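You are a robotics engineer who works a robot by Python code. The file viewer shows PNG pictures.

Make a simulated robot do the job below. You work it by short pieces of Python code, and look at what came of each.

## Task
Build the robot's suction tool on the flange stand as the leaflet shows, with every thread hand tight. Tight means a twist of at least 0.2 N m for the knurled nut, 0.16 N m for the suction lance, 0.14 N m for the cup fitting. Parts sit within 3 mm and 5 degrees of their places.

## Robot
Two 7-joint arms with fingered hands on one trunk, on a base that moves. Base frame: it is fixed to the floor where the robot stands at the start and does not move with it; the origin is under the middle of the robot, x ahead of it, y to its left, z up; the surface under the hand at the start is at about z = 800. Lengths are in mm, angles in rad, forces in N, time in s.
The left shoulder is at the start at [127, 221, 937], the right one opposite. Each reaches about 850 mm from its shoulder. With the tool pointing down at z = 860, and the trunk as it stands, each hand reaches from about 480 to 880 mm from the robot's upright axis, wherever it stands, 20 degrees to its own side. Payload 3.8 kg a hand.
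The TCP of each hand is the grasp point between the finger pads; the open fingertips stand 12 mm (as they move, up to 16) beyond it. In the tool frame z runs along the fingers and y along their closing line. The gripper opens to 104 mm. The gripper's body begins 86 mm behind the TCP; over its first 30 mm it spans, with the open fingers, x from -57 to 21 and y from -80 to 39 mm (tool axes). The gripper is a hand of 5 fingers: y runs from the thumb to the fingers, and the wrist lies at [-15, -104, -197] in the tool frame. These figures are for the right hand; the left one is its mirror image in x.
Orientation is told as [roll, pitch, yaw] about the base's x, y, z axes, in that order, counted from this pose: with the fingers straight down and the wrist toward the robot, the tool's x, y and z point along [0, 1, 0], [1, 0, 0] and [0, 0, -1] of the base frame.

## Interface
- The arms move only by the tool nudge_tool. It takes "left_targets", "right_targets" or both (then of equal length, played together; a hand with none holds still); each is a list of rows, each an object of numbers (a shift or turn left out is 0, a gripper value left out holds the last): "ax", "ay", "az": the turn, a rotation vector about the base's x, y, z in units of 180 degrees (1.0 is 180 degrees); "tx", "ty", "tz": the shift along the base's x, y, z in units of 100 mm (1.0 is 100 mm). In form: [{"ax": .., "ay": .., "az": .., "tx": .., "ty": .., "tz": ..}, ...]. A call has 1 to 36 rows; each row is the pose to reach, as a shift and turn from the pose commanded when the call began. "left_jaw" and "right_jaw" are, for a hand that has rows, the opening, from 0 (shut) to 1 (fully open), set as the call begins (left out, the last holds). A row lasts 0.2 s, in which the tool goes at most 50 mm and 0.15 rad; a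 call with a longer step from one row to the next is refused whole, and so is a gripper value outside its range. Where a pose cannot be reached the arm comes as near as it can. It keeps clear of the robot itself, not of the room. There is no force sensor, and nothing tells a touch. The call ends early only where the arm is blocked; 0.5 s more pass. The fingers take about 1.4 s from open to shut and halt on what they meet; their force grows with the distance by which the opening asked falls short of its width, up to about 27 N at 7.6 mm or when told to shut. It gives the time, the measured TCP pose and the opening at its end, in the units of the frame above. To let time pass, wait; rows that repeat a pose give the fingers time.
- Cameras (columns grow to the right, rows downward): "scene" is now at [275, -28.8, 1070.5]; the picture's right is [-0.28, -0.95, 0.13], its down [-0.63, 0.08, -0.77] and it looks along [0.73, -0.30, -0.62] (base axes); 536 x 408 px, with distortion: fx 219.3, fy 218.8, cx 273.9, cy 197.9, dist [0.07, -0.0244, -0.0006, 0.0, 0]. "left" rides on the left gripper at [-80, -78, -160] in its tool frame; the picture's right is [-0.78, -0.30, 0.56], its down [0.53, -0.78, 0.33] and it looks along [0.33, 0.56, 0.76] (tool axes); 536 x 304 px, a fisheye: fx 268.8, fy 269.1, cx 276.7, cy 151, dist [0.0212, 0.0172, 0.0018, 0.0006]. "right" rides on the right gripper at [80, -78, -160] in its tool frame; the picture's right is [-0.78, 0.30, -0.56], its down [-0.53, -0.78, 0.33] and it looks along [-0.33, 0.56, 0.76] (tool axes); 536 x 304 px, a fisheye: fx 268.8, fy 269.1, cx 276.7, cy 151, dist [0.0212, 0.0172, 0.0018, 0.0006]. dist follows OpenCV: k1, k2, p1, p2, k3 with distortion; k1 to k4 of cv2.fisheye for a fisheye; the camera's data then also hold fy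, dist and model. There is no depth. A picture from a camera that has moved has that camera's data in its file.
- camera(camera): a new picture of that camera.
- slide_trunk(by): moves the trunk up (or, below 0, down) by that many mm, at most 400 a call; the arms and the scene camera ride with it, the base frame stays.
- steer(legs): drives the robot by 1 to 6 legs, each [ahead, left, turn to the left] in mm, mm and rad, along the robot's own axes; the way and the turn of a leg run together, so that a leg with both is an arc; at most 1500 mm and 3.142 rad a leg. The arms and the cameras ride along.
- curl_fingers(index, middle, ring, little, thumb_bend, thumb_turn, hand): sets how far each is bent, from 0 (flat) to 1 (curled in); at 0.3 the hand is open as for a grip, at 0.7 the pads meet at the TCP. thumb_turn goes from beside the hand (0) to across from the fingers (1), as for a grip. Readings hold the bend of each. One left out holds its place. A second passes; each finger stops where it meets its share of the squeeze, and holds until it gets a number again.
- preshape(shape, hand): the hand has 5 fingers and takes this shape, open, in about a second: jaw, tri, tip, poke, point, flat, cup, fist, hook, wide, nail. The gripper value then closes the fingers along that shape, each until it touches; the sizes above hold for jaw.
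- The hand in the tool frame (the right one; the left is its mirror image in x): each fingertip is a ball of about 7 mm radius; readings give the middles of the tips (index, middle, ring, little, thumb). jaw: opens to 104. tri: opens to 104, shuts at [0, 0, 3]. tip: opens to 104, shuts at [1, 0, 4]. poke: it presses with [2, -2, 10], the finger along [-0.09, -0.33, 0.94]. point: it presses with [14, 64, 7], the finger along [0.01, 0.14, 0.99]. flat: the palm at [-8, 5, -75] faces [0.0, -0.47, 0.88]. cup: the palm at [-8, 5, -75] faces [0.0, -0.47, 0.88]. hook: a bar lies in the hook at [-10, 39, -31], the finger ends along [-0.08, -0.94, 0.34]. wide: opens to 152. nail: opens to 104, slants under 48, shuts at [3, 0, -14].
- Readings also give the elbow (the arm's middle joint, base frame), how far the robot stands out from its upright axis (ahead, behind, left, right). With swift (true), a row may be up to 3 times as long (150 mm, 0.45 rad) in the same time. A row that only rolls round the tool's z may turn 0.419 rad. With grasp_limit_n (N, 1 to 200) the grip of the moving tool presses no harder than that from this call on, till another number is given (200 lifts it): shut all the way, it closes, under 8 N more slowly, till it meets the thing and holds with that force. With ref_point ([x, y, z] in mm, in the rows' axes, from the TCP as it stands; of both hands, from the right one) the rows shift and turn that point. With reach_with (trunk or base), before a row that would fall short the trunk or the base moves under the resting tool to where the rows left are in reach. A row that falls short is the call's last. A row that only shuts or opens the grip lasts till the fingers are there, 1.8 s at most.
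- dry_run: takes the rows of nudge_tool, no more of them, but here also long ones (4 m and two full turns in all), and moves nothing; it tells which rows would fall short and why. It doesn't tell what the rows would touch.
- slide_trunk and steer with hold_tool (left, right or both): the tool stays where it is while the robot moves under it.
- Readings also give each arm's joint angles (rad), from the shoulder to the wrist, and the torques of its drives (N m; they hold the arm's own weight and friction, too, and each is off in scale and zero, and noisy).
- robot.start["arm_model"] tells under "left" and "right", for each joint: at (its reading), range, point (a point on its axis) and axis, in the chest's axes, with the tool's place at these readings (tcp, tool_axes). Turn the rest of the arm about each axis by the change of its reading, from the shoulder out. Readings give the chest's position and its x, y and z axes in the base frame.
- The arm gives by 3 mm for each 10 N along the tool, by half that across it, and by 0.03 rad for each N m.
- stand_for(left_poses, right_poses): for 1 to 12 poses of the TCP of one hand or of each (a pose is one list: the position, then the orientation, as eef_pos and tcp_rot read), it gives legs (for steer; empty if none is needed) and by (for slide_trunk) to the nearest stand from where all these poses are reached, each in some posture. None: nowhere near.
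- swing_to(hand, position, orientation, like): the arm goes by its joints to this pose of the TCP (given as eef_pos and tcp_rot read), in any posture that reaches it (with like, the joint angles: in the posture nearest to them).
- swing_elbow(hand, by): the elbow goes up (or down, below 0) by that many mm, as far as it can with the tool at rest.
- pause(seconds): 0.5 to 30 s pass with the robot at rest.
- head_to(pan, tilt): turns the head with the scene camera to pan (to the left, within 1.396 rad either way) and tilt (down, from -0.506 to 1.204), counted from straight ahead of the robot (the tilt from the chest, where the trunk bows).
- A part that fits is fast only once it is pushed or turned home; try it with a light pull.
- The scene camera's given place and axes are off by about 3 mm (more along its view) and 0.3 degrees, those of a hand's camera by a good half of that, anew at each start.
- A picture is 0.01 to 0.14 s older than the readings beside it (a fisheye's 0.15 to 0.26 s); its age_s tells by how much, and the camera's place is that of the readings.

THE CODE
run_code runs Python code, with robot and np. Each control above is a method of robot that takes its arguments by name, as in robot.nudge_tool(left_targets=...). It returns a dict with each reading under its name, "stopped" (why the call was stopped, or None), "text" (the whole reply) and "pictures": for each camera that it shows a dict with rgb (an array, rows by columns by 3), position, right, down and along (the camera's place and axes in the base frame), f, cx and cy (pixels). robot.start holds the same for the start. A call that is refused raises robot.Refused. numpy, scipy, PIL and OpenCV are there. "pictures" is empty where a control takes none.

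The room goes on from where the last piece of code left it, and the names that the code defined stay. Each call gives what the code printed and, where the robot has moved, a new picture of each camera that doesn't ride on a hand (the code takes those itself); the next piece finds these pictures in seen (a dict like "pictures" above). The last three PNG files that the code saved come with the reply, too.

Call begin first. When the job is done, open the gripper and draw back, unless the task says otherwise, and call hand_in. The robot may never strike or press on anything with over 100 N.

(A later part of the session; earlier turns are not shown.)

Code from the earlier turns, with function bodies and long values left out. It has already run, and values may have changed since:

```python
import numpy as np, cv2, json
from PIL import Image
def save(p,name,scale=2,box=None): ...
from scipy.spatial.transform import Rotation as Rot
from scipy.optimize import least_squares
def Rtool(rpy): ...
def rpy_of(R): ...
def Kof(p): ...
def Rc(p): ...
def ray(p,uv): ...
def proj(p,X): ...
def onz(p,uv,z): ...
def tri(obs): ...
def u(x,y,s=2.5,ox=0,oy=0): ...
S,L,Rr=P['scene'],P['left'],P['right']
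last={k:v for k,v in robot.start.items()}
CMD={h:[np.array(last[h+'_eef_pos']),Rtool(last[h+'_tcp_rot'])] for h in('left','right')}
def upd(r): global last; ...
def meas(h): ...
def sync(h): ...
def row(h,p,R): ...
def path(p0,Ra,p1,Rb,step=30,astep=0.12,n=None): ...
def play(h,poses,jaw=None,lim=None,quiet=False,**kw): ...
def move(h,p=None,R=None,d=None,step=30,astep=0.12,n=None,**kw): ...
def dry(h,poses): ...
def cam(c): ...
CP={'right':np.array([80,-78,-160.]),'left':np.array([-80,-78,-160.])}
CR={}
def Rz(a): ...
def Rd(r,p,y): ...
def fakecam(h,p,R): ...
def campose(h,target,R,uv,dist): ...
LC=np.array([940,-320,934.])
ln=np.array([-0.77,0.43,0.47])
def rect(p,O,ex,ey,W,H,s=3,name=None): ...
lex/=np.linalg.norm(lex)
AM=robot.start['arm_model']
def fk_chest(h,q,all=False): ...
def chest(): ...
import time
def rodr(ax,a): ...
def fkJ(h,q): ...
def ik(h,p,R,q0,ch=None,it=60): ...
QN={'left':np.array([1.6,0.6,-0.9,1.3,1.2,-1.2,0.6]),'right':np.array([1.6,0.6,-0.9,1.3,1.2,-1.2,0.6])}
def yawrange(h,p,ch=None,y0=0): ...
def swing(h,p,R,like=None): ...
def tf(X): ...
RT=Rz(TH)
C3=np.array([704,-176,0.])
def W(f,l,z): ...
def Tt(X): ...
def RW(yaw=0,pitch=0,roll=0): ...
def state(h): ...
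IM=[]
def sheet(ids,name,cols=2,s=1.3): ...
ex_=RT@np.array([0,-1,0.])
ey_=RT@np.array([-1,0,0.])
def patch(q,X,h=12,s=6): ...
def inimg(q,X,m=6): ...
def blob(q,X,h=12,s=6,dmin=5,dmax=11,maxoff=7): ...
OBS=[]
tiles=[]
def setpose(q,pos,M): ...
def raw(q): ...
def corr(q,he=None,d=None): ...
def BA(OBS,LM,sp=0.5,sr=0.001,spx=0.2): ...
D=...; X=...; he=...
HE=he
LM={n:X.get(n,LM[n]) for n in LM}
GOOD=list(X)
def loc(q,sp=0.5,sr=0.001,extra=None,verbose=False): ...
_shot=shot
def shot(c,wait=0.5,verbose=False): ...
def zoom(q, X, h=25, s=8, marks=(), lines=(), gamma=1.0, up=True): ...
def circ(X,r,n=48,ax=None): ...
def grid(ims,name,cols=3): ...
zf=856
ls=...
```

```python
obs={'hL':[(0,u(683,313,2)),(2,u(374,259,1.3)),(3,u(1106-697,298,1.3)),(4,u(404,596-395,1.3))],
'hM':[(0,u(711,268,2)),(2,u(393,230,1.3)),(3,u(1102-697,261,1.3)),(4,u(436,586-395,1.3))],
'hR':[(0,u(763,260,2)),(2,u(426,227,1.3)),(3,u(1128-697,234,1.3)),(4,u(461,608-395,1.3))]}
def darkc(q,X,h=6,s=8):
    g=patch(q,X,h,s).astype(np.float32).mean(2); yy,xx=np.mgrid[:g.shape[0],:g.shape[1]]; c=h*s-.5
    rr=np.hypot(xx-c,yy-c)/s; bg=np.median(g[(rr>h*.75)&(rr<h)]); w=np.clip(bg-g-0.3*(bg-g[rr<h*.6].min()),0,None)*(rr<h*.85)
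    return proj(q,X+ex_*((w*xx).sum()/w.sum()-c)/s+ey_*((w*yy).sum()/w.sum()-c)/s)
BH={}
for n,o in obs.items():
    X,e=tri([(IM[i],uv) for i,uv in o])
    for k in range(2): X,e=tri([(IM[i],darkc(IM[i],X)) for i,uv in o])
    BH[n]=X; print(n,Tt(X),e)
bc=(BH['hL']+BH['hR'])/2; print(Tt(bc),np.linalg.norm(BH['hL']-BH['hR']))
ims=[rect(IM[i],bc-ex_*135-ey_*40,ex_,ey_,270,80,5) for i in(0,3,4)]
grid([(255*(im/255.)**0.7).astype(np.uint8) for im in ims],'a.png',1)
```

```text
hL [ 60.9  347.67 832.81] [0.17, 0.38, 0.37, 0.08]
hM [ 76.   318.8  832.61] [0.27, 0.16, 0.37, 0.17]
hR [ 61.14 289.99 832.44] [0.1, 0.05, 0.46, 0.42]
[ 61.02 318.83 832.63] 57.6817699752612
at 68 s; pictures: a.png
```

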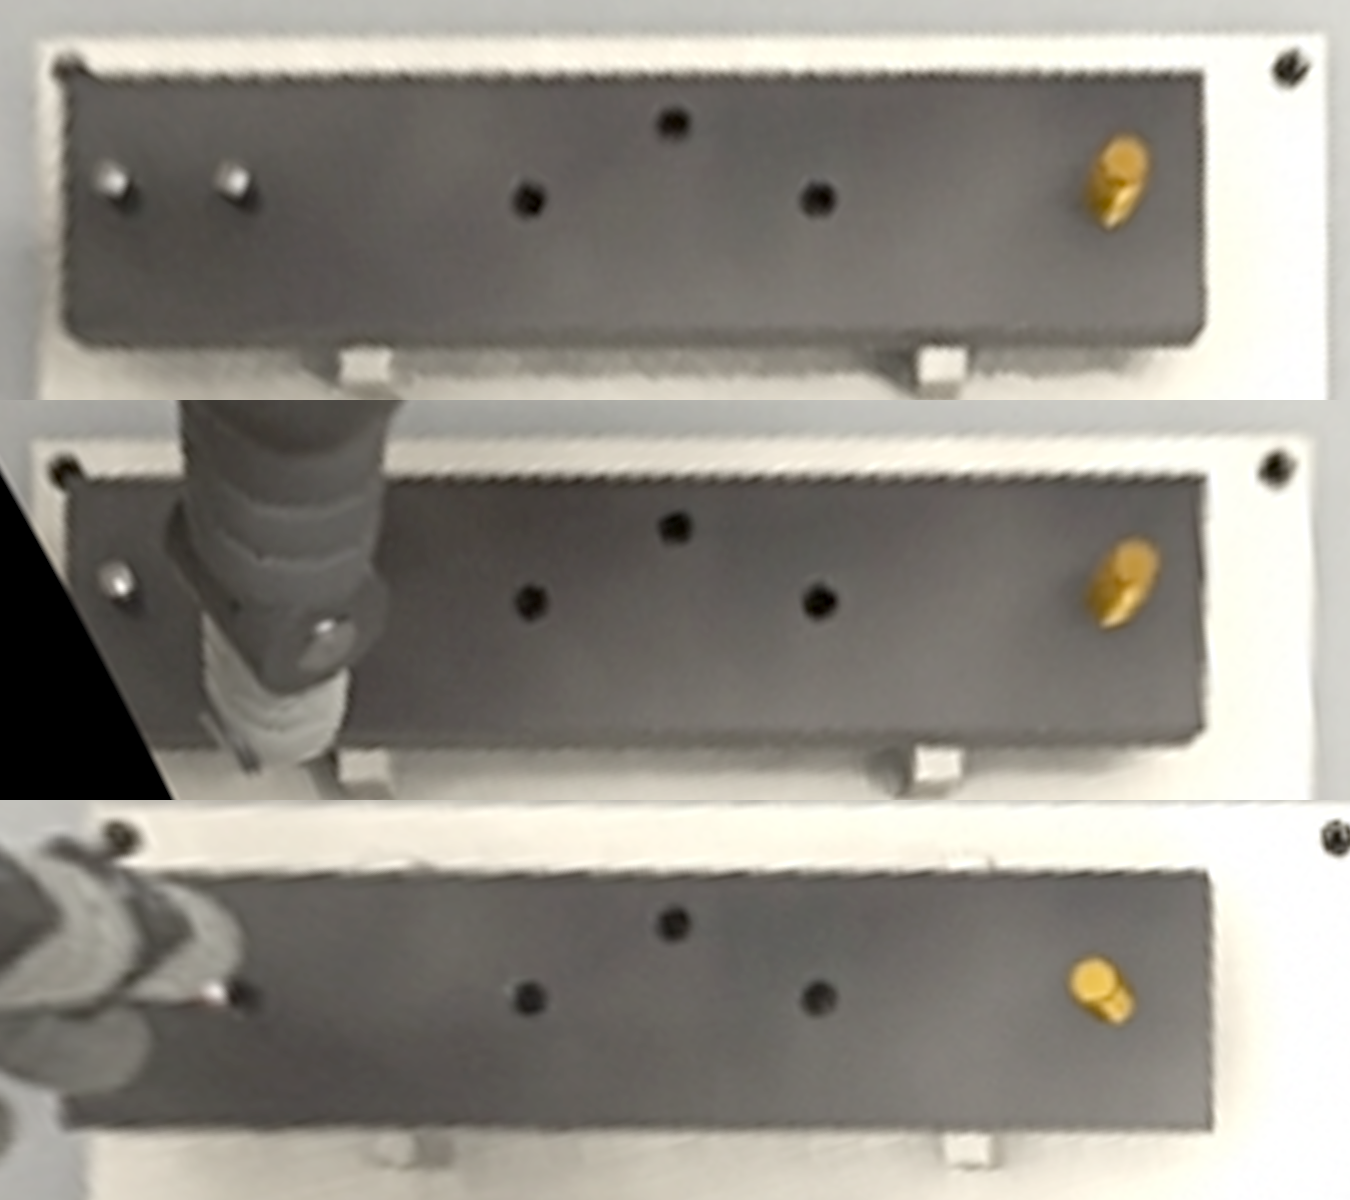

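```python
def jaw(h,v,lim=None,n=1,quiet=True):
    return play(h,[tuple(CMD[h])]*n,jaw=v,lim=lim,quiet=quiet)
move('right',W(-30,-220,980),RW(0),quiet=True)
FT={}
for shp in('jaw','tri','tip','nail'):
    upd(robot.preshape(shape=shp,hand='right')); print(shp)
    for v in(0.7,0.5,0.35,0.27,0.2,0.13):
        jaw('right',v,n=2); FT[shp,v]=np.array(last['right_fingertips']); print(v,last['right_grip_width'],last['right_fingertips'],last['right_bend'])
upd(robot.preshape(shape='jaw',hand='right')); print(last['clock'])
```

```text
jaw
0.7 73.9 [[5.3, 43.6, 3.8], [-11.7, 43.4, 4.1], [-26.5, 44.3, 0.3], [-43.0, 44.9, -14.5], [-0.1, -44.4, 2.5]] [0.42, 0.42, 0.42, 0.43, 0.41, 0.99]
0.5 51.4 [[5.8, 33.2, 4.3], [-10.8, 33.7, 3.6], [-26.7, 33.5, 0.4], [-43.1, 35.9, -12.3], [0.1, -34.4, 3.1]] [0.5, 0.5, 0.5, 0.5, 0.51, 1.0]
0.35 36.4 [[6.2, 24.8, 3.5], [-11.3, 25.3, 4.3], [-27.1, 26.6, 0.5], [-43.2, 28.8, -11.8], [0.6, -25.1, 3.0]] [0.56, 0.56, 0.56, 0.56, 0.56, 1.0]
0.27 28.7 [[6.0, 21.1, 3.5], [-11.0, 21.3, 4.0], [-27.4, 22.3, 0.6], [-42.8, 24.1, -12.2], [0.0, -21.0, 3.4]] [0.6, 0.59, 0.59, 0.59, 0.59, 1.0]
0.2 20.4 [[6.1, 16.9, 3.2], [-10.4, 18.4, 3.2], [-26.8, 18.5, 0.5], [-41.4, 19.7, -11.9], [0.4, -17.0, 2.9]] [0.62, 0.62, 0.62, 0.62, 0.62, 1.0]
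0.13 11.2 [[6.3, 12.6, 3.6], [-10.7, 14.1, 4.1], [-26.8, 13.6, 0.1], [-42.0, 16.3, -12.0], [0.0, -14.3, 3.7]] [0.65, 0.64, 0.65, 0.65, 0.66, 1.0]
tri
0.7 75.9 [[9.1, 44.4, 4.0], [-8.4, 43.1, 3.6], [-25.3, -6.3, -56.3], [-37.2, -7.9, -61.1], [-0.8, -44.4, 2.9]] [0.42, 0.42, 0.95, 0.96, 0.41, 0.99]
0.5 50.7 [[7.6, 33.1, 4.3], [-9.6, 33.1, 4.0], [-25.1, -7.5, -54.5], [-36.1, -8.2, -61.8], [-0.2, -34.0, 2.7]] [0.5, 0.5, 0.95, 0.96, 0.51, 1.0]
0.35 36.9 [[8.3, 25.4, 4.2], [-8.5, 25.1, 3.8], [-25.1, -7.5, -54.5], [-37.1, -7.7, -62.2], [-0.1, -26.8, 3.2]] [0.56, 0.56, 0.95, 0.96, 0.56, 1.0]
0.27 28.0 [[8.1, 20.9, 4.4], [-8.3, 20.8, 3.8], [-25.1, -7.5, -54.5], [-36.5, -7.9, -62.7], [0.2, -21.1, 2.5]] [0.59, 0.59, 0.95, 0.96, 0.59, 1.0]
0.2 20.0 [[8.2, 14.8, 3.9], [-8.8, 16.5, 3.5], [-25.1, -7.5, -56.0], [-36.7, -7.7, -61.4], [0.3, -15.2, 1.4]] [0.64, 0.64, 0.95, 0.96, 0.62, 1.0]
0.13 11.5 [[9.3, 13.8, 4.0], [-9.3, 14.2, 4.4], [-25.1, -7.5, -56.0], [-36.6, -7.8, -62.2], [-0.2, -13.2, 3.0]] [0.64, 0.65, 0.95, 0.96, 0.66, 1.0]
tip
0.7 69.4 [[0.1, 42.6, 4.3], [-9.4, -5.1, -47.4], [-25.2, -6.8, -55.2], [-37.0, -8.1, -62.0], [-0.9, -43.8, 3.3]] [0.42, 0.93, 0.95, 0.96, 0.43, 1.0]
0.5 50.5 [[-0.3, 32.9, 3.1], [-9.4, -5.1, -47.4], [-25.2, -6.8, -55.2], [-36.4, -7.4, -62.5], [-0.3, -33.8, 3.0]] [0.5, 0.93, 0.95, 0.96, 0.51, 1.0]
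0.35 33.3 [[1.3, 23.7, 3.8], [-9.4, -5.1, -47.4], [-24.4, -7.5, -56.2], [-37.4, -7.6, -62.1], [-0.4, -25.2, 3.0]] [0.56, 0.93, 0.95, 0.96, 0.57, 1.0]
0.27 28.1 [[0.2, 19.2, 4.6], [-9.4, -5.1, -47.4], [-25.5, -6.9, -55.6], [-36.0, -8.5, -62.5], [0.0, -21.8, 3.2]] [0.59, 0.93, 0.95, 0.96, 0.59, 1.0]
0.2 19.0 [[0.0, 17.0, 4.4], [-9.4, -5.1, -47.4], [-25.0, -6.6, -55.4], [-36.0, -8.5, -62.5], [-0.1, -17.1, 2.6]] [0.62, 0.93, 0.95, 0.96, 0.63, 1.0]
0.13 11.0 [[0.9, 13.5, 4.4], [-9.2, -4.2, -47.3], [-25.0, -6.6, -55.4], [-36.6, -7.6, -61.8], [-0.3, -13.3, 3.7]] [0.65, 0.93, 0.95, 0.96, 0.66, 1.0]
nail
0.7 71.7 [[0.2, 43.1, 3.5], [-9.0, -5.1, -47.1], [-25.1, -7.1, -56.2], [-36.1, -8.5, -62.0], [0.0, -43.8, 2.7]] [0.42, 0.93, 0.95, 0.96, 0.44, 0.99]
0.5 51.7 [[0.1, 33.3, -10.6], [-9.0, -5.1, -47.1], [-25.1, -7.1, -56.2], [-36.7, -7.4, -61.9], [0.2, -33.3, -11.4]] [0.56, 0.93, 0.95, 0.96, 0.38, 1.0]
0.35 36.1 [[2.2, 25.6, -13.9], [-9.0, -5.1, -47.1], [-25.1, -7.1, -56.2], [-36.3, -8.6, -61.3], [1.6, -25.8, -15.2]] [0.68, 0.93, 0.95, 0.96, 0.46, 1.0]
0.27 28.0 [[2.5, 20.6, -14.2], [-9.1, -2.7, -47.2], [-23.3, -6.8, -56.4], [-36.3, -8.6, -61.3], [1.5, -22.0, -14.4]] [0.71, 0.93, 0.95, 0.96, 0.5, 1.0]
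0.2 20.3 [[2.1, 18.1, -13.0], [-9.4, -3.7, -47.7], [-25.1, -6.9, -55.6], [-36.6, -8.1, -62.4], [3.3, -18.6, -14.6]] [0.72, 0.93, 0.95, 0.96, 0.5, 1.0]
0.13 13.0 [[3.5, 12.4, -13.5], [-9.4, -3.7, -47.7], [-25.1, -6.9, -55.6], [-35.6, -7.9, -62.3], [2.9, -15.3, -14.7]] [0.73, 0.93, 0.95, 0.96, 0.5, 1.0]
104.2
at 104 s; pictures: scene
```

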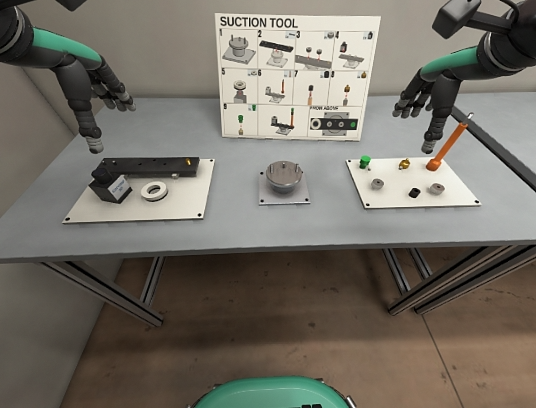

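```python
def box(c,yaw,f0,f1,l0,l1,z0,z1):
    M=RT@Rz(yaw); cs=[(f0,l0),(f1,l0),(f1,l1),(f0,l1),(f0,l0)]
    c=np.array([c[0],c[1],0.])
    return [np.array([c+M@np.array([a,b,z]) for a,b in cs]) for z in(z0,z1)]
ls=box(bc,0.2,-25.5,25.5,-106,122,822.6,832.8)+[circ(bc+RT@np.array([0,-87,z]),4.8) for z in(0,15)]+[circ(bc+RT@np.array([0,l,z]),2.5) for z in(0,8) for l in(86,110)]
ims=[zoom(IM[i],bc+RT@np.array([0,-85,-5]),(50,40),4.5,lines=ls,gamma=.7) for i in(0,1,12,10,9,4)]
ims+=[zoom(IM[i],bc+RT@np.array([0,98,-5]),(50,40),4.5,lines=ls,gamma=.7) for i in(0,3,5)]
grid(ims,'a.png')
grid([zoom(IM[i],W(-25,385,835),(60,50),4,gamma=.6) for i in(0,2,3,4,5,7)],'b.png')
```

```text
at 104 s; pictures: a.png, b.png
```

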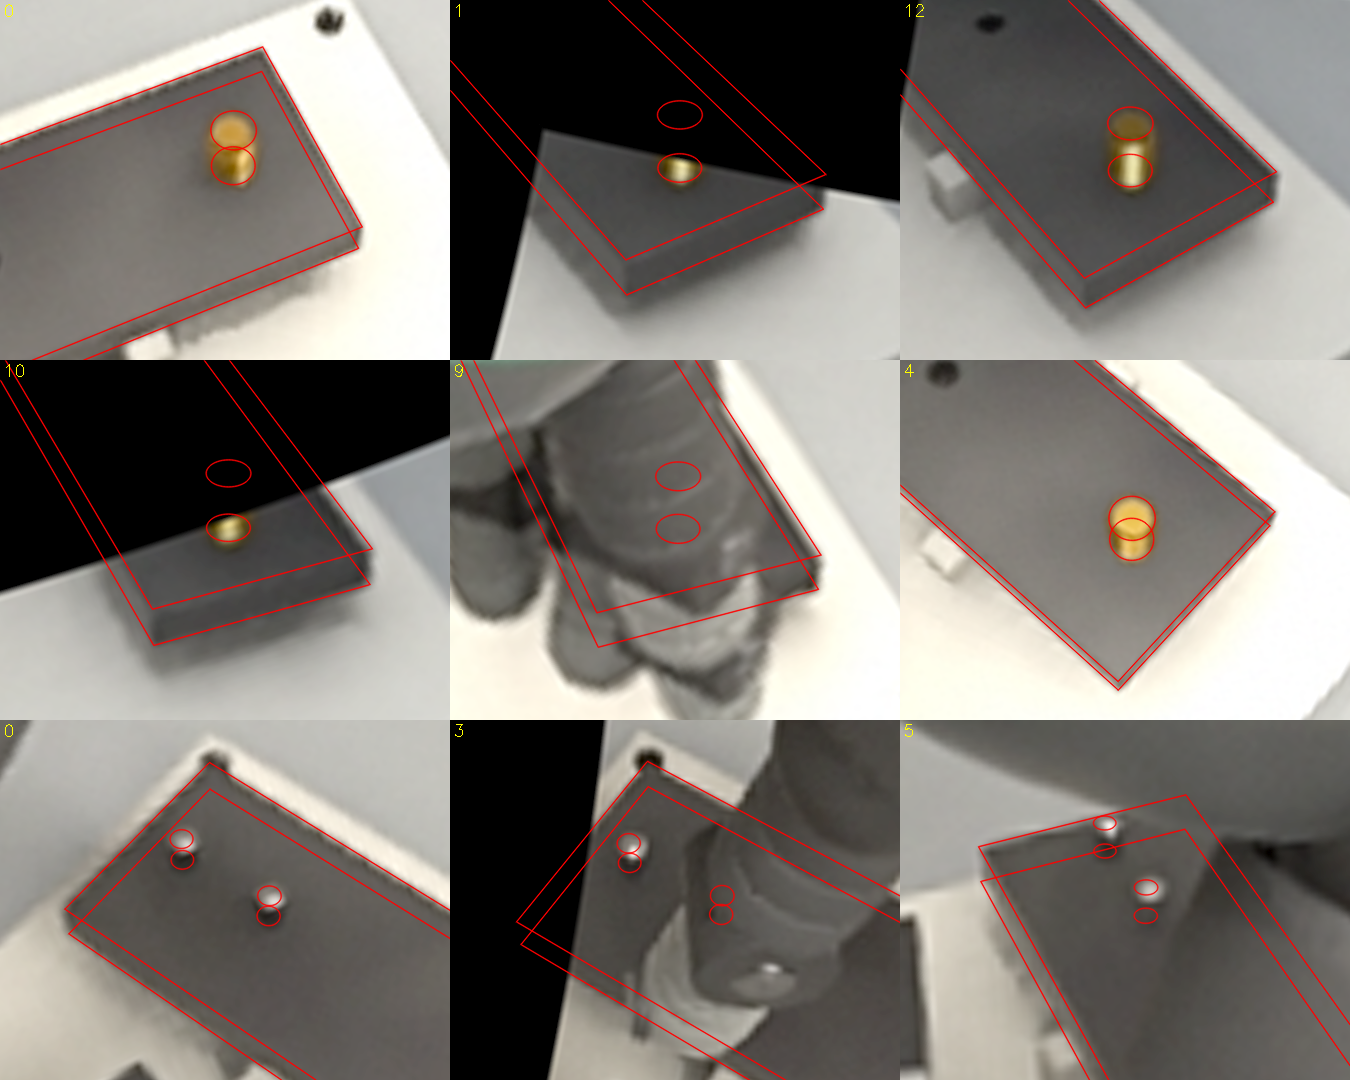

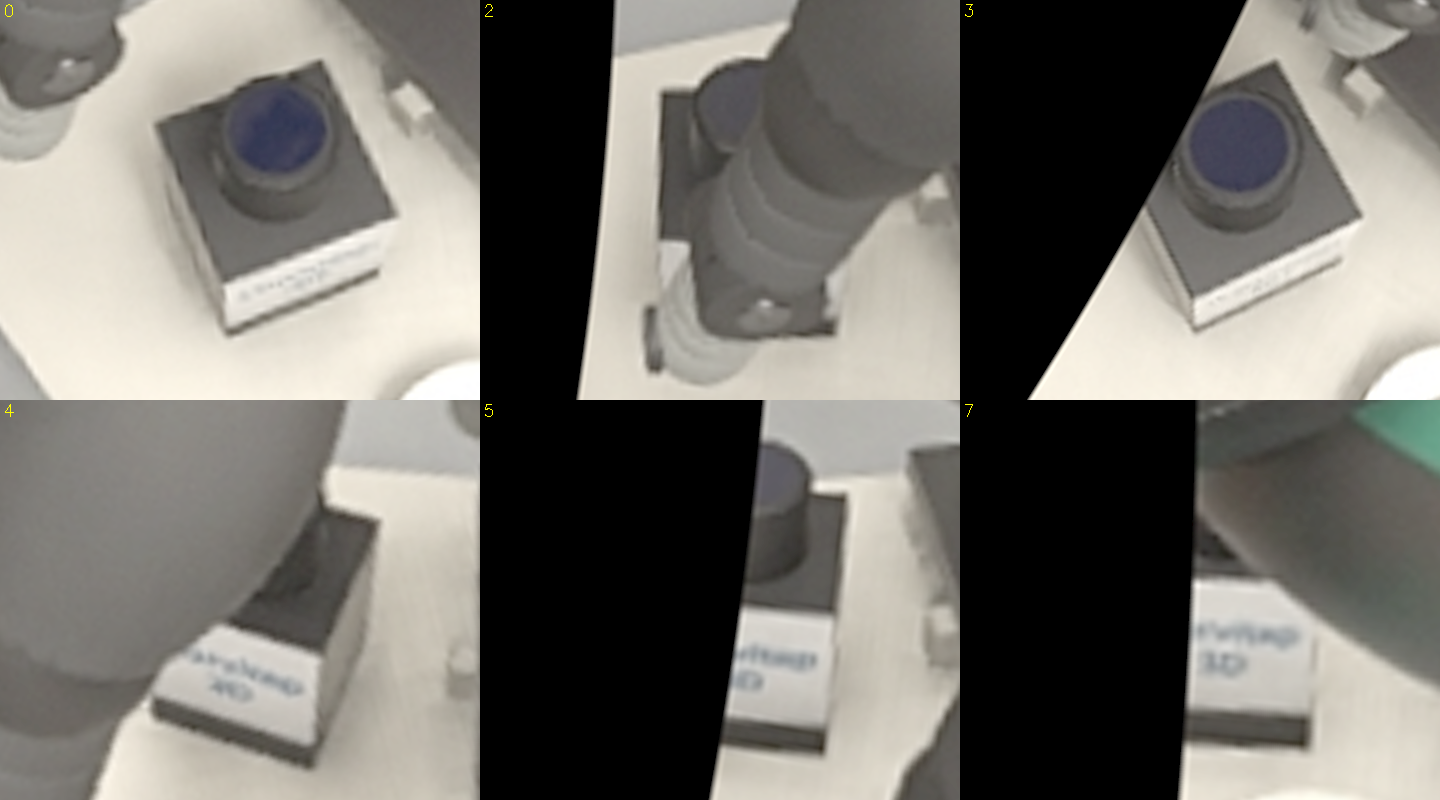

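```python
def calib():
    for h in('left','right'):
        qs=[q for q in IM if q['cam']==h]
        Ms=Rot.from_matrix([q['tR'].T@Rc(q) for q in qs]); CR[h]=Ms.mean().as_matrix()
        ps=np.array([(Rc(q)@CR[h].T).T@(q['position']-q['tp']) for q in qs]); CP[h]=ps.mean(0)
        print(h,len(qs),CP[h],ps.std(0),np.degrees((Ms*Ms.mean().inv()).as_rotvec()).std(0))
calib()
def toolpose(q):
    h=q['cam']; R=Rc(q)@CR[h].T; return q['position']-R@CP[h],R
def tp(q):
    p,R=toolpose(q); return f"cam-pose {q['id']} T{Tt(p)} rpy {np.round(np.degrees(rpy_of(RT.T@R)),2)} nlm {q.get('nlm')}"
for q in IM[:14]: print(tp(q))
upd(robot.preshape(shape='tri',hand='left'))
move('left',W(61,325,900),RW(0),jaw=0.72)
move('left',W(61,325,858),step=15)
q=shot('left',verbose=True); print(tp(q)); save(q,'a.png',2.5)
```

```text
left 8 [ -81.    -77.65 -160.68] [0.36 0.78 0.63] [0.11 0.09 0.05]
right 6 [  77.96  -78.49 -160.39] [0.7  0.75 0.73] [0.05 0.08 0.09]
cam-pose 0 T[-10.43 380.53 959.5 ] rpy [-0.09 -0.17 -0.17] nlm None
cam-pose 1 T[ -20.75 -101.97  931.31] rpy [-0.08  0.04  0.05] nlm None
cam-pose 2 T[  8.76 301.08 941.  ] rpy [-0.03 -0.23 -0.21] nlm None
cam-pose 3 T[ 39.11 329.92 940.3 ] rpy [ -0.02  -0.25 -45.18] nlm None
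cam-pose 4 T[ -2.11 289.65 941.3 ] rpy [-0.08  0.02 44.81] nlm None
cam-pose 5 T[ 18.56 200.23 940.23] rpy [-0.02 -0.06 -0.06] nlm None
cam-pose 6 T[ -32.08 -200.62  999.72] rpy [-0.03  0.06  0.07] nlm None
cam-pose 7 T[-10.56  99.95 931.39] rpy [-0.04  0.01  0.03] nlm None
cam-pose 8 T[ 49.42  60.01 929.58] rpy [  0.21  -0.19 -44.69] nlm None
cam-pose 9 T[-32.27  70.01 930.53] rpy [-0.11 -0.15 39.71] nlm None
cam-pose 10 T[ 49.24 -61.47 928.66] rpy [-0.18 -0.06 44.67] nlm None
cam-pose 11 T[-39.17 -61.61 930.66] rpy [  0.13   0.2  -40.18] nlm None
cam-pose 12 T[  0.71 -40.92 939.04] rpy [-0.14  0.07  0.04] nlm None
cam-pose 13 T[  -9.52 -249.79  928.61] rpy [-0.22  0.03 -0.08] nlm None
left T[ 59.67 325.31 901.7 ] rpy [-0.2 -0.2  0. ] err [-1.33  0.31  1.7 ] rot [-0.17 -0.23  0.03] w 74.8 t 107.3
left T[ 60.68 325.73 858.2 ] rpy [-0.2 -0.2  0.2] err [-0.32  0.73  0.2 ] rot [-0.23 -0.17  0.2 ] w 74.8 t 108.4
loc ['lBR'] [-0.3  -0.6   0.13] [-0.03  0.01 -0.02] res 0.03
cam-pose 14 T[ 60.42 325.93 858.85] rpy [-0.2  -0.27  0.16] nlm 1
at 109 s; pictures: scene, a.png
```

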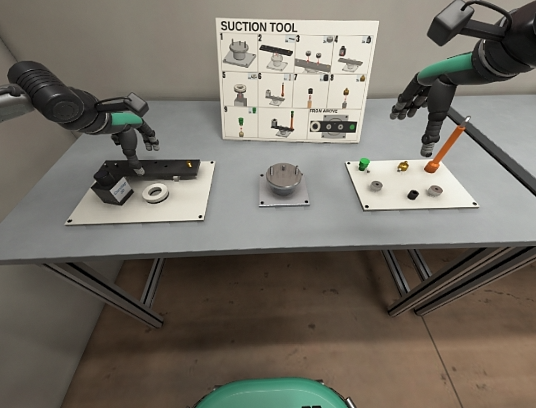

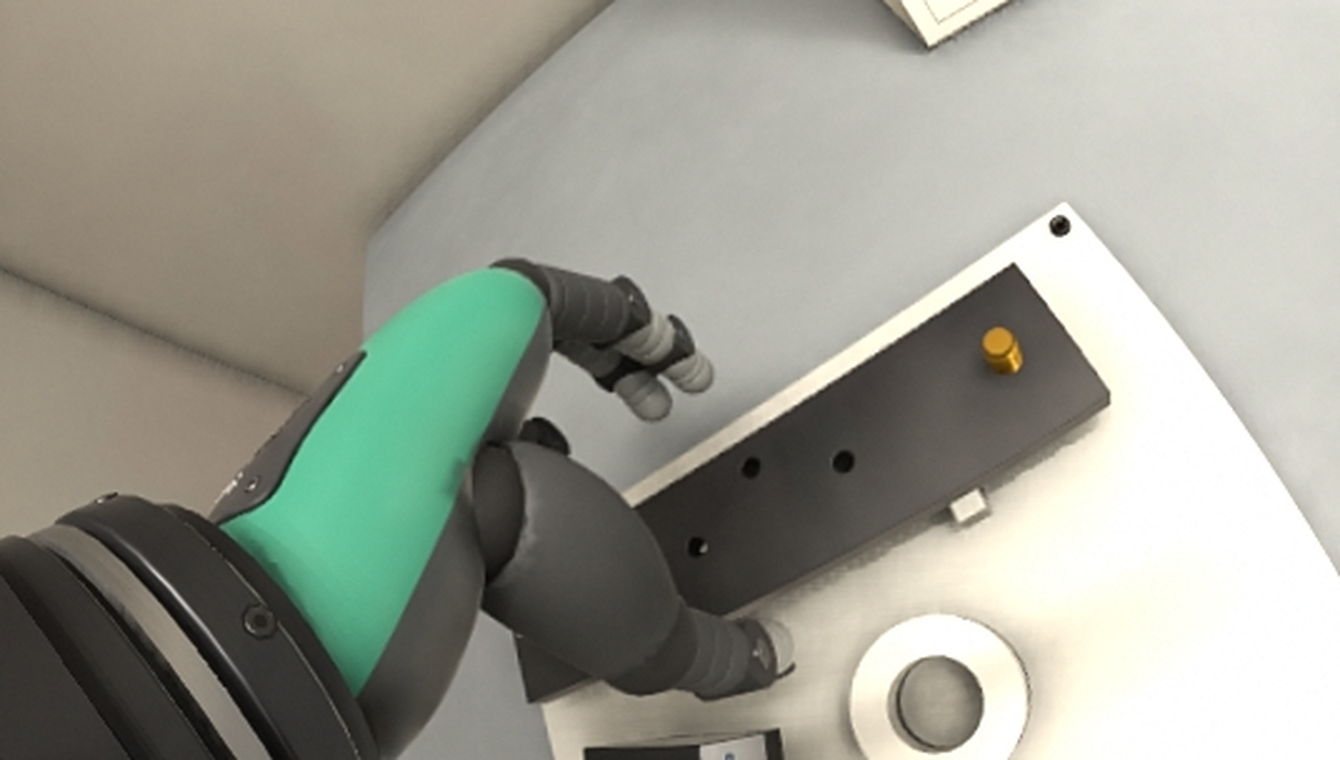

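```python
move('left',W(61.5,324.2,831),step=9)
q=shot('left',verbose=True); print(tp(q))
jaw('left',0,n=3); print(state('left'),last['left_fingertips'])
q=shot('left',verbose=True); print(tp(q)); save(q,'a.png',2.5)
```

```text
left T[ 60.4  323.56 832.  ] rpy [-0.3 -0.2  0. ] err [-1.1  -0.64  1.  ] rot [-0.29 -0.17  0.03] w 74.8 t 110.0
loc ['lBR'] [-1.23 -0.13 -0.32] [ 0.    0.04 -0.02] res 0.04
cam-pose 15 T[ 59.4  324.34 832.67] rpy [-0.26 -0.23  0.24] nlm 1
left T[ 60.53 323.5  831.5 ] rpy [-0.3 -0.2  0.3] err [-0.97 -0.7   0.5 ] rot [-0.29 -0.23  0.31] w 41.9 t 112.8 [[-8.6, 30.4, 4.3], [8.3, 29.2, 4.1], [26.3, -7.0, -62.8], [36.5, -7.4, -67.8], [-0.2, -30.3, 2.8]]
loc ['lBR'] [-1.29 -0.15 -0.31] [ 0.    0.04 -0.02] res 0.04
cam-pose 16 T[ 59.48 324.43 832.45] rpy [-0.28 -0.16  0.27] nlm 1
at 113 s; pictures: scene, a.png
```

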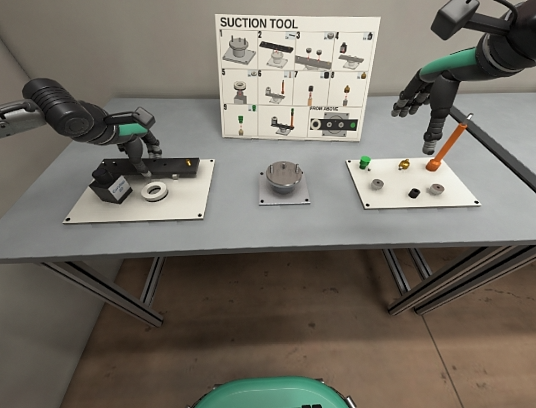

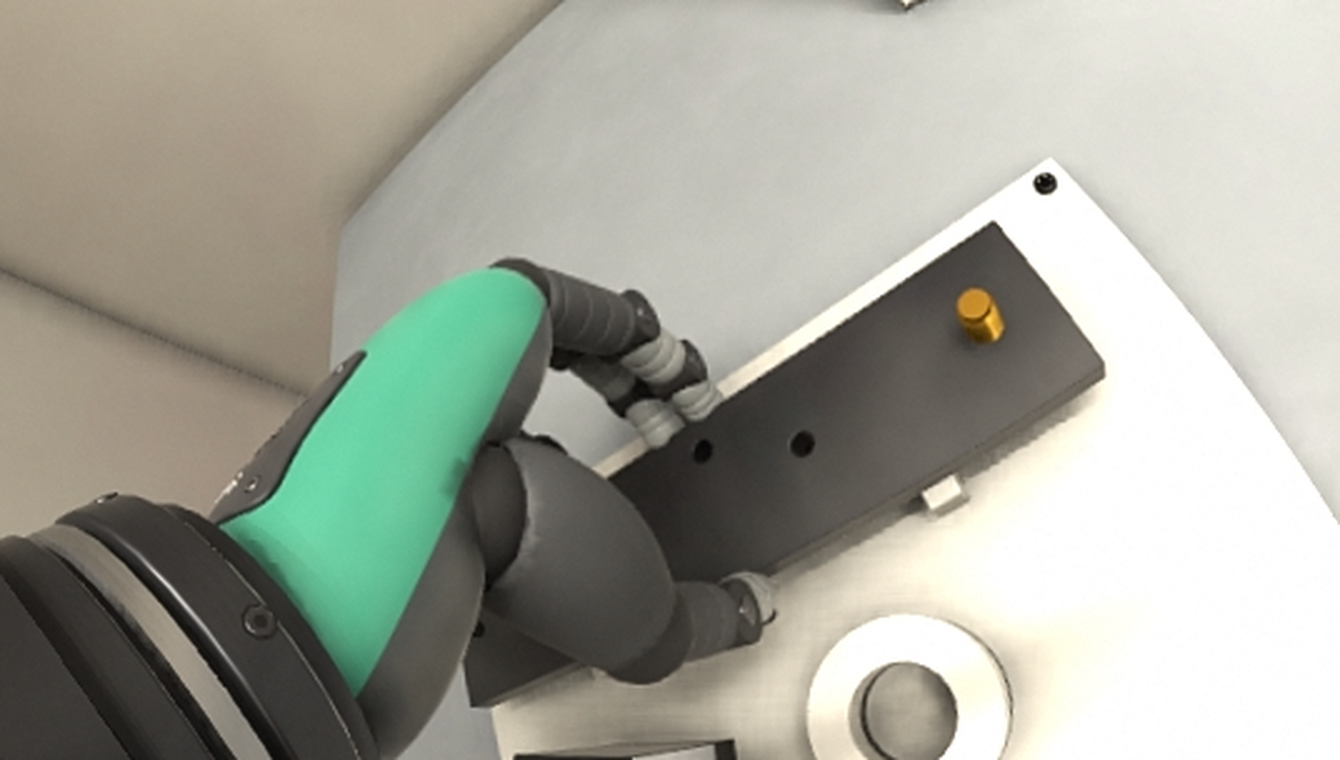

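```python
move('left',d=[0,0,12],step=4); q=shot('left',verbose=True); print(tp(q))
from scipy.ndimage import map_coordinates, gaussian_filter
def seg(a,b,n=12): return np.linspace(np.array(a,float),np.array(b,float),n)
def chan(q,mode):
    key='ch'+str(mode)
    if key not in q:
        im=q['rgb'].astype(np.float32)
        q[key]=im.mean(2) if mode is None else im@np.array(mode,np.float32)
    return q[key]
def efit(model,x0,qs,sig,ws=(3,2,1.5),ming=4,verbose=True,prior=None):
    # model(x,q)-> list of (pts, polarity, channel); polarity +1: brighter to the right of travel direction in image
    x=np.array(x0,float); sig=np.array(sig,float); xp=np.array(x0 if prior is None else prior,float)
    for w in ws:
        M=[]
        for q in qs:
            mm=[]
            for pts,pol,ch in model(x,q):
                uv=proj(q,pts); t=np.gradient(uv,axis=0); t/=np.linalg.norm(t,axis=1)[:,None]+1e-9; nr=np.stack([-t[:,1],t[:,0]],1)
                ss=np.arange(-w-.5,w+.51,.125); Pp=uv[:,None]+ss[None,:,None]*nr[:,None]
                pr=map_coordinates(chan(q,ch),[Pp[...,1],Pp[...,0]],order=3,mode='nearest')
                g=pr[:,8:]-pr[:,:-8]; g=g*pol if pol else abs(g); k=g.argmax(1); gm=g.max(1)
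                ok=(gm>ming)&(k>0)&(k<g.shape[1]-1)&(uv[:,0]>2)&(uv[:,1]>2)&(uv[:,0]<q['rgb'].shape[1]-3)&(uv[:,1]<q['rgb'].shape[0]-3)
                if 'mask' in q: ok&=~q['mask'][np.clip(uv[:,1].round().astype(int),0,303),np.clip(uv[:,0].round().astype(int),0,535)]
                mm.append((uv+ss[4:-4][k][:,None]*nr,nr,ok))
            M.append(mm)
        def f(x):
            r=[]
            for q,mm in zip(qs,M):
                mod=model(x,q)
                if not mod: continue
                uv=proj(q,np.vstack([m[0] for m in mod])); T=np.vstack([m[0] for m in mm]); N=np.vstack([m[1] for m in mm]); ok=np.concatenate([m[2] for m in mm])
                r.append((((uv-T)*N).sum(1))[ok]/.3)
            return np.r_[np.concatenate(r),(x-xp)/sig]
        s=least_squares(f,x,loss='cauchy',f_scale=1.5); x=s.x
    n=len(s.fun)-len(x)
    if verbose: print('fit',x,'sd',np.sqrt(np.diag(np.linalg.pinv(s.jac.T@s.jac))),'n',n,'med px',round(float(np.median(abs(s.fun[:n])))*.3,2))
    return x
def Rx3(a): return RT@Rot.from_euler('xyz',a,degrees=True).as_matrix()
def barmodel(x,q):
    c=W(*x[:3]); M=Rx3(x[3:6]); hw=x[6] if len(x)>6 else BW; lr=x[7] if len(x)>7 else BLR; hr=x[8] if len(x)>8 else HR
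    T=lambda p: c+np.array(p)@M.T
    cl=M.T@(q['position']-c)
    zb=-10 if cl[0]>hw else 0; zf=-10 if cl[0]<-hw else 0; ze=-10 if cl[1]<lr else 0
    out=[(T(seg([hw,lr+3,zb],[hw,-25,zb],14)),1,None),(T(seg([-hw,-8,zf],[-hw,-42,zf],6)),1,None),(T(seg([-hw,-72,zf],[-hw,lr+3,zf],6)),1,None),(T(seg([-hw+3,lr,ze],[hw-3,lr,ze],10)),1,None)]
    out+=[(T(circ([f,l,0],hr,16)),1,None) for f,l in[(15,0),(0,-28.75)]+([(0,28.75)] if q.get('hL') else [])]
    out+=[(T(circ([0,-87,15],4.8,16)[:]),-1,(1,0,-1))]
    return out
BW,BLR,HR=25.5,-106,3.3
IM[14]['hL']=True
xb=efit(barmodel,[61,318.8,832.7,0,0,0.2,25.5,-106,3.3],[IM[14],IM[15],IM[4],IM[0],IM[3]],[2,2,2,.1,.1,1,1,1,1])
BW,BLR,HR=xb[6:]
for i in(16,17): x=efit(barmodel,xb[:6]+[0,0,12*(i-16),0,0,0],[IM[i]],[3,3,3,3,3,3])
grid([zoom(IM[17],W(x[0],x[1]-40,x[2]),(90,70),6,lines=[m[0] for m in barmodel(x,IM[17])],gamma=.7)],'a.png',1)
```

```text
left T[ 61.84 323.72 843.3 ] rpy [-0.2 -0.2  0.1] err [ 0.34 -0.48  0.3 ] rot [-0.23 -0.23  0.08] w 41.2 t 114.4
loc ['lBR'] [-0.37 -0.61  0.1 ] [-0.03  0.01 -0.02] res 0.03
cam-pose 17 T[ 60.28 324.79 843.96] rpy [-0.17 -0.27  0.18] nlm 1
fit [  61.1   319.03  831.65    0.41   -2.8     0.1    25.69 -106.96    3.4 ] sd [0.08 0.05 0.15 0.15 0.2  0.07 0.05 0.11 0.03] n 429 med px 0.25
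fit [ 59.82 319.14 831.72   0.31  -3.1    0.24] sd [0.14 0.08 0.26 0.23 0.28 0.12] n 81 med px 0.16
fit [ 60.46 319.44 842.91   0.27  -3.6    0.16] sd [0.15 0.08 0.29 0.26 0.29 0.12] n 77 med px 0.22
at 115 s; pictures: scene, a.png
```

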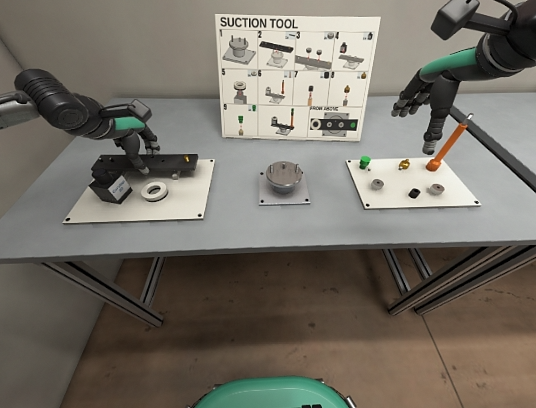

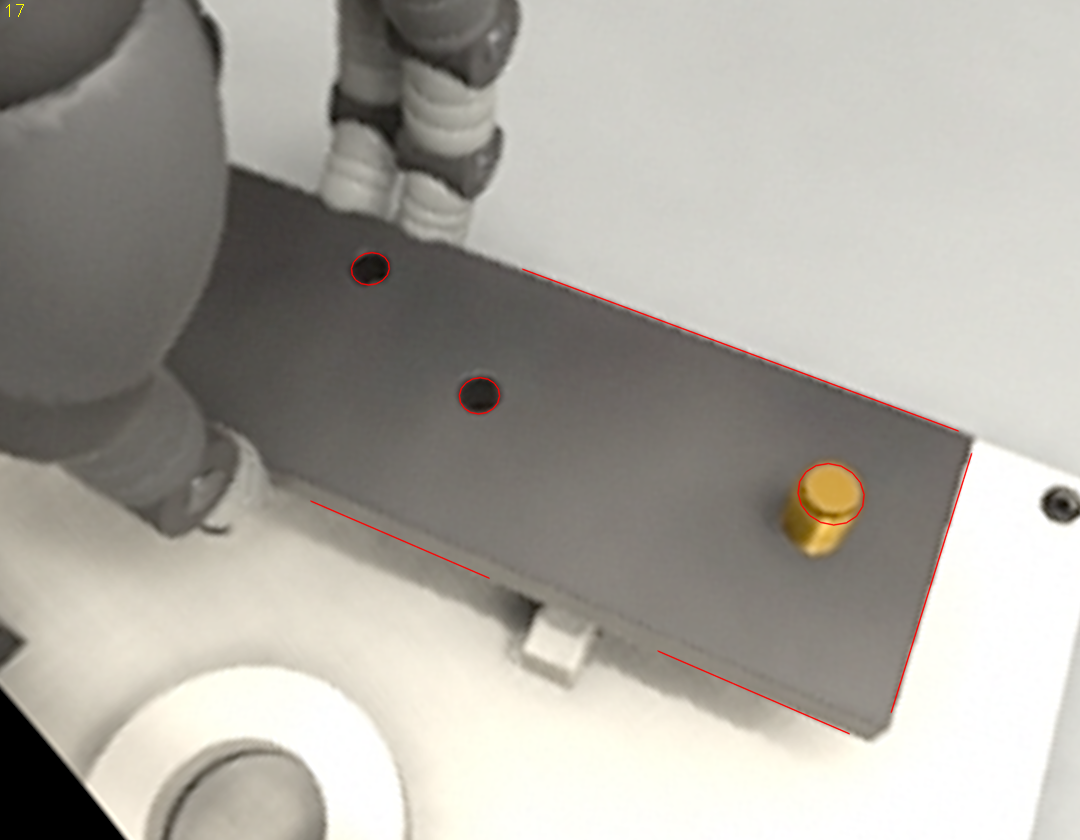

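```python
def barmodel(x,q):
    c=W(*x[:3]); M=Rx3(x[3:6]); hw,lr,hr,th=x[6:10] if len(x)>6 else BP
    T=lambda p: c+np.array(p)@M.T
    cl=M.T@(q['position']-c)
    zb=-th if cl[0]>hw else 0; zf=-th if cl[0]<-hw else 0; ze=-th if cl[1]<lr else 0
    out=[(T(seg([hw,-25,zb],[hw,lr+3,zb],14)),0,None),(T(seg([-hw,-8,zf],[-hw,-42,zf],6)),0,None),(T(seg([-hw,-72,zf],[-hw,lr+3,zf],6)),0,None),(T(seg([-hw+3,lr,ze],[hw-3,lr,ze],10)),0,None)]
    out+=[(T(circ([f,l,0],hr,16)),0,None) for f,l in[(15,0),(0,-28.75)]+([(0,28.75)] if q.get('hL') else [])]
    return out
for i in(0,3,4): IM[i]['hL']=True
xb=efit(barmodel,[61,318.8,832.7,0,0,0.2,25.5,-106,3.3,10],[IM[i] for i in(14,15,4,0,3,12,10)],[2,2,2,.01,.01,1,1,1,1,2],ws=(1.5,1.5,1.2))
BP=xb[6:]
for i in(14,15,16,17): x=efit(barmodel,xb[:6]+[0,0,11*(i==17),0,0,0],[IM[i]],[3,3,3,3,3,3],ws=(2,1.5,1.2))
SPH={'fist':[(-15,-5,-50,48),(-15,-20,-95,55),(-15,-65,-150,48),(-15,-104,-197,55),(80,-88,-172,35),(30,-95,-185,35)],
     'tri':[(0,28,-3,16),(0,-28,-3,16),(0,35,-35,28),(0,-32,-40,25),(-25,5,-60,35),(-15,-10,-95,55),(-15,-65,-150,48),(-15,-104,-197,55),(80,-88,-172,35),(30,-95,-185,35)]}
def spheres(h,p,R,shape,q=None):
    a=np.array(SPH[shape],float); a[:,0]*=(1 if h=='right' else -1)
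    out=np.c_[p+a[:,:3]@R.T,a[:,3]]
    if q is not None:
        cp,cR=chest(); pts=cp+fkJ(h,q)[3]@cR.T
        out=np.vstack([out,np.c_[seg(pts[5],pts[3],7),np.full(7,52)],np.c_[seg(pts[3],pts[1],5)[1:],np.full(4,55)]])
    return out
OB={'lance':[(W(48,-390,z),14) for z in range(820,961,20)],'stand':[(W(0,0,830),60)],'bar':[(W(0,l,872),32) for l in range(-90,111,25)],'cam':[(W(-25,385,845),42)]}
def clear(Sp,extra=None,skip=()):
    obs=np.array([np.r_[c,r] for n,o in OB.items() if n not in skip for c,r in o])
    if extra is not None: obs=np.vstack([obs,extra])
    d=(np.linalg.norm(Sp[:,None,:3]-obs[None,:,:3],axis=2)-Sp[:,None,3]-obs[None,:,3]).min()
    T=(Sp[:,:3]-C3)@RT
    floor=np.where(T[:,0]+Sp[:,3]<-165,999,Sp[:,2]-Sp[:,3]-np.where((abs(T[:,1])>150)&(T[:,0]+Sp[:,3]>-90),842,808)).min()
    dl=(Sp[:,:3]-LC)@ln-Sp[:,3]; inl=(abs((Sp[:,:3]-LC)@lex)<215+Sp[:,3])&(Sp[:,2]-Sp[:,3]<1080)
    return min(d,floor,np.where(inl,dl,999).min())
rng=np.random.default_rng(0)
def planview(h,target,az,el,dist,other=None,margin=25,N=400,top=5):
    # az: heading of the line of sight (deg, table frame), el: depression
    target=np.array(target,float); res=[]; sg=1 if h=='right' else -1
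    for k in range(N):
        a=az+rng.normal()*6; e=el+rng.normal()*3; dd=dist*(1+abs(rng.normal())*.15)
        v=RT@np.array([np.cos(np.radians(e))*np.cos(np.radians(a)),np.cos(np.radians(e))*np.sin(np.radians(a)),-np.sin(np.radians(e))])
        uv=(276.7-sg*rng.uniform(70,200),rng.uniform(60,200))
        d0=ray(fakecam(h,np.zeros(3),np.eye(3)),uv)
        R1=Rot.align_vectors([v],[d0])[0].as_matrix(); R=rodr(v,rng.uniform(-np.pi,np.pi))@R1
        if (R@[0,0,1])[2]>0.35: continue
        p=target-v*dd-R@CP[h]
        if clear(spheres(h,p,R,'fist'),other)<margin: continue
        q,er=ik(h,p,R,QN[h],it=40)
        if er>1: continue
        c=clear(spheres(h,p,R,'fist',q),other)
        if c<margin: continue
        rg=np.array(AM[h]['range']); lim=np.minimum(q-rg[:,0],rg[:,1]-q).min()
        ang=np.degrees(np.linalg.norm(Rot.from_matrix(R@RW(0).T).as_rotvec()))
        res.append((abs(a-az)/8+abs(e-el)/4+(dd/dist-1)*8+ang/50-min(lim,.3)*3,p,R,q,c,uv,a,e,dd))
    res.sort(key=lambda r:r[0])
    for r in res[:top]: print(round(r[0],2),'T',Tt(r[1]),'rpy',np.degrees(rpy_of(RT.T@r[2])).round(),'clr',round(r[4]),'uv',np.round(r[5]),'az/el/d',np.round(r[6:]),'q',r[3])
    return res
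pl=W(-0.4,4.5,900); ql,_=ik('left',pl,RW(0),np.array(last['left_joint angles']))
t=time.time(); V=planview('right',W(0,-20,875),35,12,200,spheres('left',pl,RW(0),'tri',ql),N=1500); print(time.time()-t)
```

```text
fit [  61.08  318.91  832.08    0.     -0.      0.12   25.88 -106.63    3.42    9.63] sd [0.06 0.06 0.13 0.01 0.01 0.04 0.06 0.09 0.03 0.21] n 471 med px 0.18
fit [ 61.17 318.66 832.17   0.44  -0.1    0.26] sd [0.09 0.08 0.19 0.26 0.49 0.11] n 84 med px 0.08
fit [ 60.18 318.9  833.38   0.6   -0.54   0.44] sd [0.14 0.08 0.27 0.28 0.39 0.14] n 70 med px 0.16
fit [ 59.56 318.94 832.71   0.29  -0.48   0.37] sd [0.14 0.09 0.26 0.3  0.42 0.14] n 69 med px 0.17
fit [ 60.1  319.23 843.96   0.36  -1.06   0.36] sd [0.14 0.09 0.25 0.29 0.42 0.13] n 66 med px 0.08
0.9 T [  24.58 -152.99  911.26] rpy [-13. -59.  25.] clr 28 uv [ 89. 116.] az/el/d [ 31.  12. 200.] q [ 0.38  1.11 -0.48  2.18 -0.76 -0.48  1.63]
1.31 T [  24.96 -128.02  951.6 ] rpy [-46. -60.  63.] clr 38 uv [ 89. 139.] az/el/d [ 33.  10. 201.] q [ 0.28  0.87 -0.24  2.15 -0.73 -0.12  1.2 ]
1.45 T [  28.38 -155.52  901.62] rpy [ -9. -57.  29.] clr 29 uv [100. 109.] az/el/d [ 38.  11. 213.] q [ 0.26  0.99 -0.27  2.11 -0.45 -0.2   1.3 ]
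1.46 T [  12.99 -182.71  905.16] rpy [-14. -54.  27.] clr 42 uv [85. 81.] az/el/d [ 36.  12. 226.] q [ 0.4   1.33 -0.52  2.21 -0.71 -0.5   1.75]
1.48 T [  23.87 -156.78  924.65] rpy [-27. -53.  39.] clr 39 uv [92. 97.] az/el/d [ 33.  14. 209.] q [ 0.52  1.24 -0.58  2.21 -0.58 -0.47  1.45]
4.944865703582764
at 115 s; pictures: none, as the robot has not moved
```

```python
def other(h):
    o='left' if h=='right' else 'right'
    return spheres(o,*meas(o),'fist' if last[o+'_shape']=='fist' else 'tri',np.array(last[o+'_joint angles']))
def safe(h,poses,shape='fist',skip=()):
    q=np.array(last[h+'_joint angles']); cs=[];es=[]; ot=other(h)
    for p,R in poses:
        q,e=ik(h,p,R,q); cs.append(round(clear(spheres(h,p,R,shape,q),ot,skip))); es.append(round(e))
    print('clear',cs,'ikerr',max(es),'q',q); return min(cs)
def via(h,wps,step=30,astep=.12):
    out=[]; p0,Ra=CMD[h]
    for p,R in wps: out+=path(p0,Ra,np.array(p,float),R,step,astep); p0,Ra=np.array(p,float),R
    return out
move('left',W(61,324,912),step=15)
move('left',W(0,4.5,912),step=20)
move('left',W(0,4.5,899),step=7)
ql=shot('left',verbose=True); print(tp(ql))
upd(robot.preshape(shape='fist',hand='right'))
pv,Rv=W(15,-170,915),RW(27,-55,-15)
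ps=via('right',[(W(-20,-210,1000),RW(15,-30,-8)),(W(0,-190,960),Rv),(pv,Rv)]); safe('right',ps); print(dry('right',ps))
save(ql,'a.png',2.5)
```

```text
left T[ 61.31 325.78 912.2 ] rpy [-0.3 -0.2  0.2] err [0.31 1.78 0.2 ] rot [-0.29 -0.23  0.2 ] w 40.8 t 116.4
left T[ -1.11   4.74 914.  ] rpy [-0.1  0.  -0.3] err [-1.11  0.24  2.  ] rot [-0.11  0.   -0.26] w 40.7 t 120.2
left T[ -1.15   4.07 899.8 ] rpy [-0.1  0.  -0.4] err [-1.15 -0.43  0.8 ] rot [-0.11  0.   -0.38] w 40.7 t 121.0
loc ['sFL', 'sFR', 'rBL'] [-0.03 -0.12 -0.33] [-0.03  0.01  0.  ] res 0.08
cam-pose 18 T[ -1.54   4.18 899.88] rpy [-0.07 -0.2  -0.26] nlm 3
clear [38, 42, 48, 55, 63, 63, 64, 68, 74, 68, 46] ikerr 0 q [ 1.37  1.41 -1.54  2.24 -0.76 -0.67  1.94]
every row is in reach
right fingertips at the last pose, as now bent (base frame): [[604.0, -323.0, 939.0], [603.0, -339.0, 938.0], [596.0, -353.0, 940.0], [590.0, -365.0, 945.0], [651.0, -314.0, 940.0]]
at 123 s; pictures: scene, a.png
```

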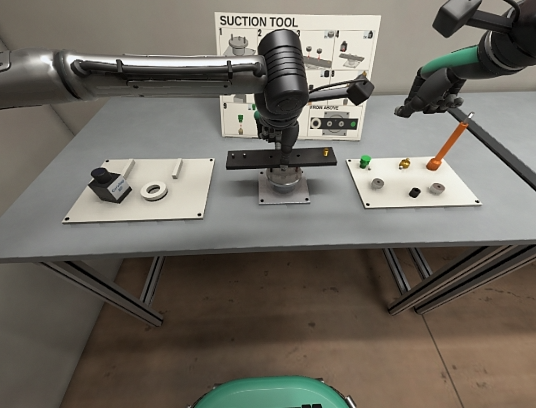

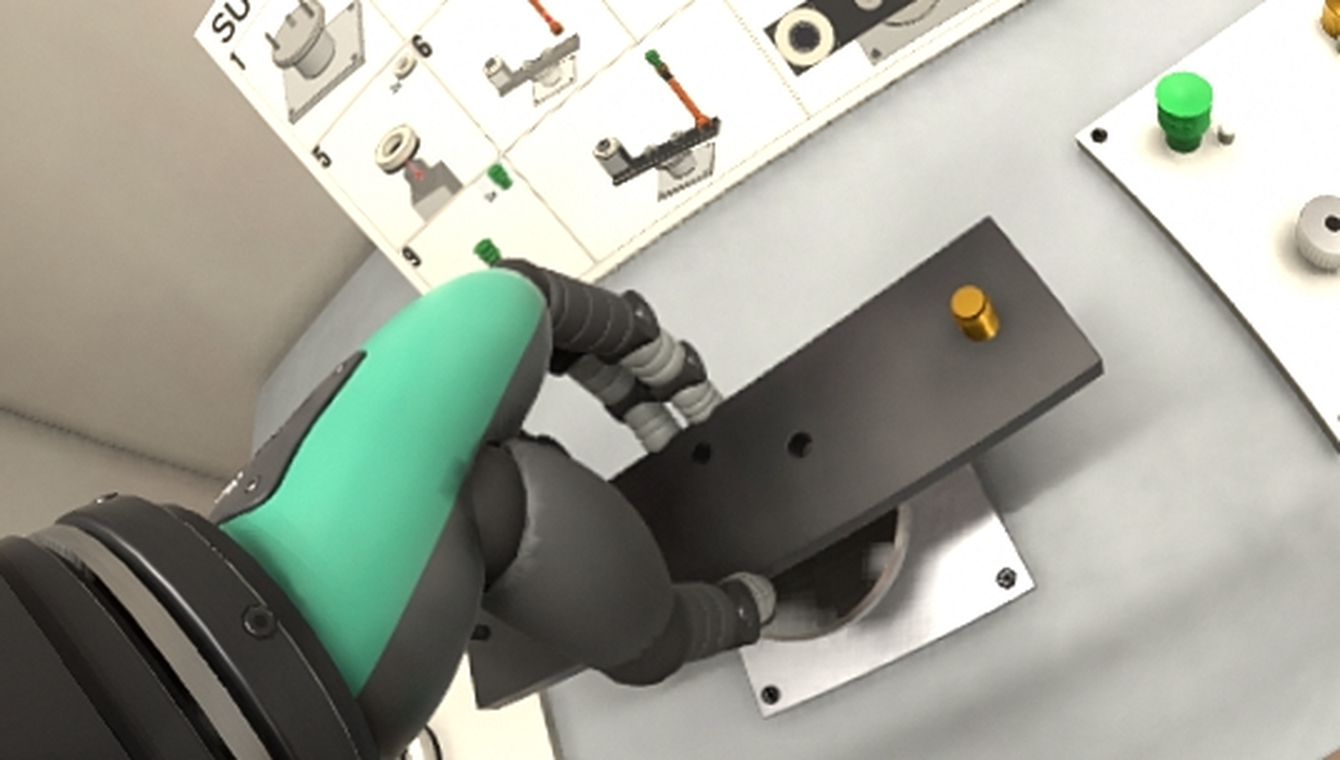

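```python
play('right',ps); print(last['right_joint angles'],last['right_elbow'])
qr=shot('right',verbose=True); ql=shot('left',0,verbose=True); print(tp(ql))
x=efit(barmodel,[-1,-1,899.5,0,0,0],[ql],[3,3,3,3,3,3],ws=(3,2,1.2))
def barlines(x): 
    c=W(*x[:3]); M=Rx3(x[3:6]); hw,lr,hr,th=BP
    cs=[(-hw,lr),(hw,lr),(hw,122),(-hw,122),(-hw,lr)]
    return [c+np.array([[a,b,z] for a,b in cs])@M.T for z in(0,-th)]+[(c+circ([f,l,-th],hr)@M.T,(0,255,0)) for f,l in[(15,0),(0,-28.75),(0,28.75)]]
studs=[(circ(W(-.4,-1+y,879),3),(0,0,255)) for y in(-28.75,28.75)]
save(qr,'a.png',2.5)
grid([zoom(qr,W(0,0,880),(110,45),6,lines=barlines(x)+studs,gamma=.7)],'b.png',1)
```

```text
right T[  15.3  -169.21  913.  ] rpy [-15.  -55.1  27.1] err [ 0.3   0.79 -2.  ] rot [ 0.05 -0.11  0.06] w 0.0 t 126.2
[1.312, 1.414, -1.482, 2.236, -0.763, -0.667, 1.934] [136.6, -432.9, 1035.4]
loc ['sFR', 'sBR', 'rBL'] [ 1.03 -0.13 -0.75] [ 0.04 -0.    0.02] res 0.16
loc ['sFL', 'sFR', 'rBL'] [-0.12 -0.17 -0.26] [-0.03  0.01 -0.  ] res 0.06
cam-pose 20 T[ -1.54   4.14 899.94] rpy [-0.07 -0.19 -0.25] nlm 3
fit [ -1.94  -0.9  900.21  -0.68  -0.75   0.39] sd [0.14 0.09 0.25 0.3  0.52 0.15] n 68 med px 0.11
at 127 s; pictures: scene, a.png, b.png
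```

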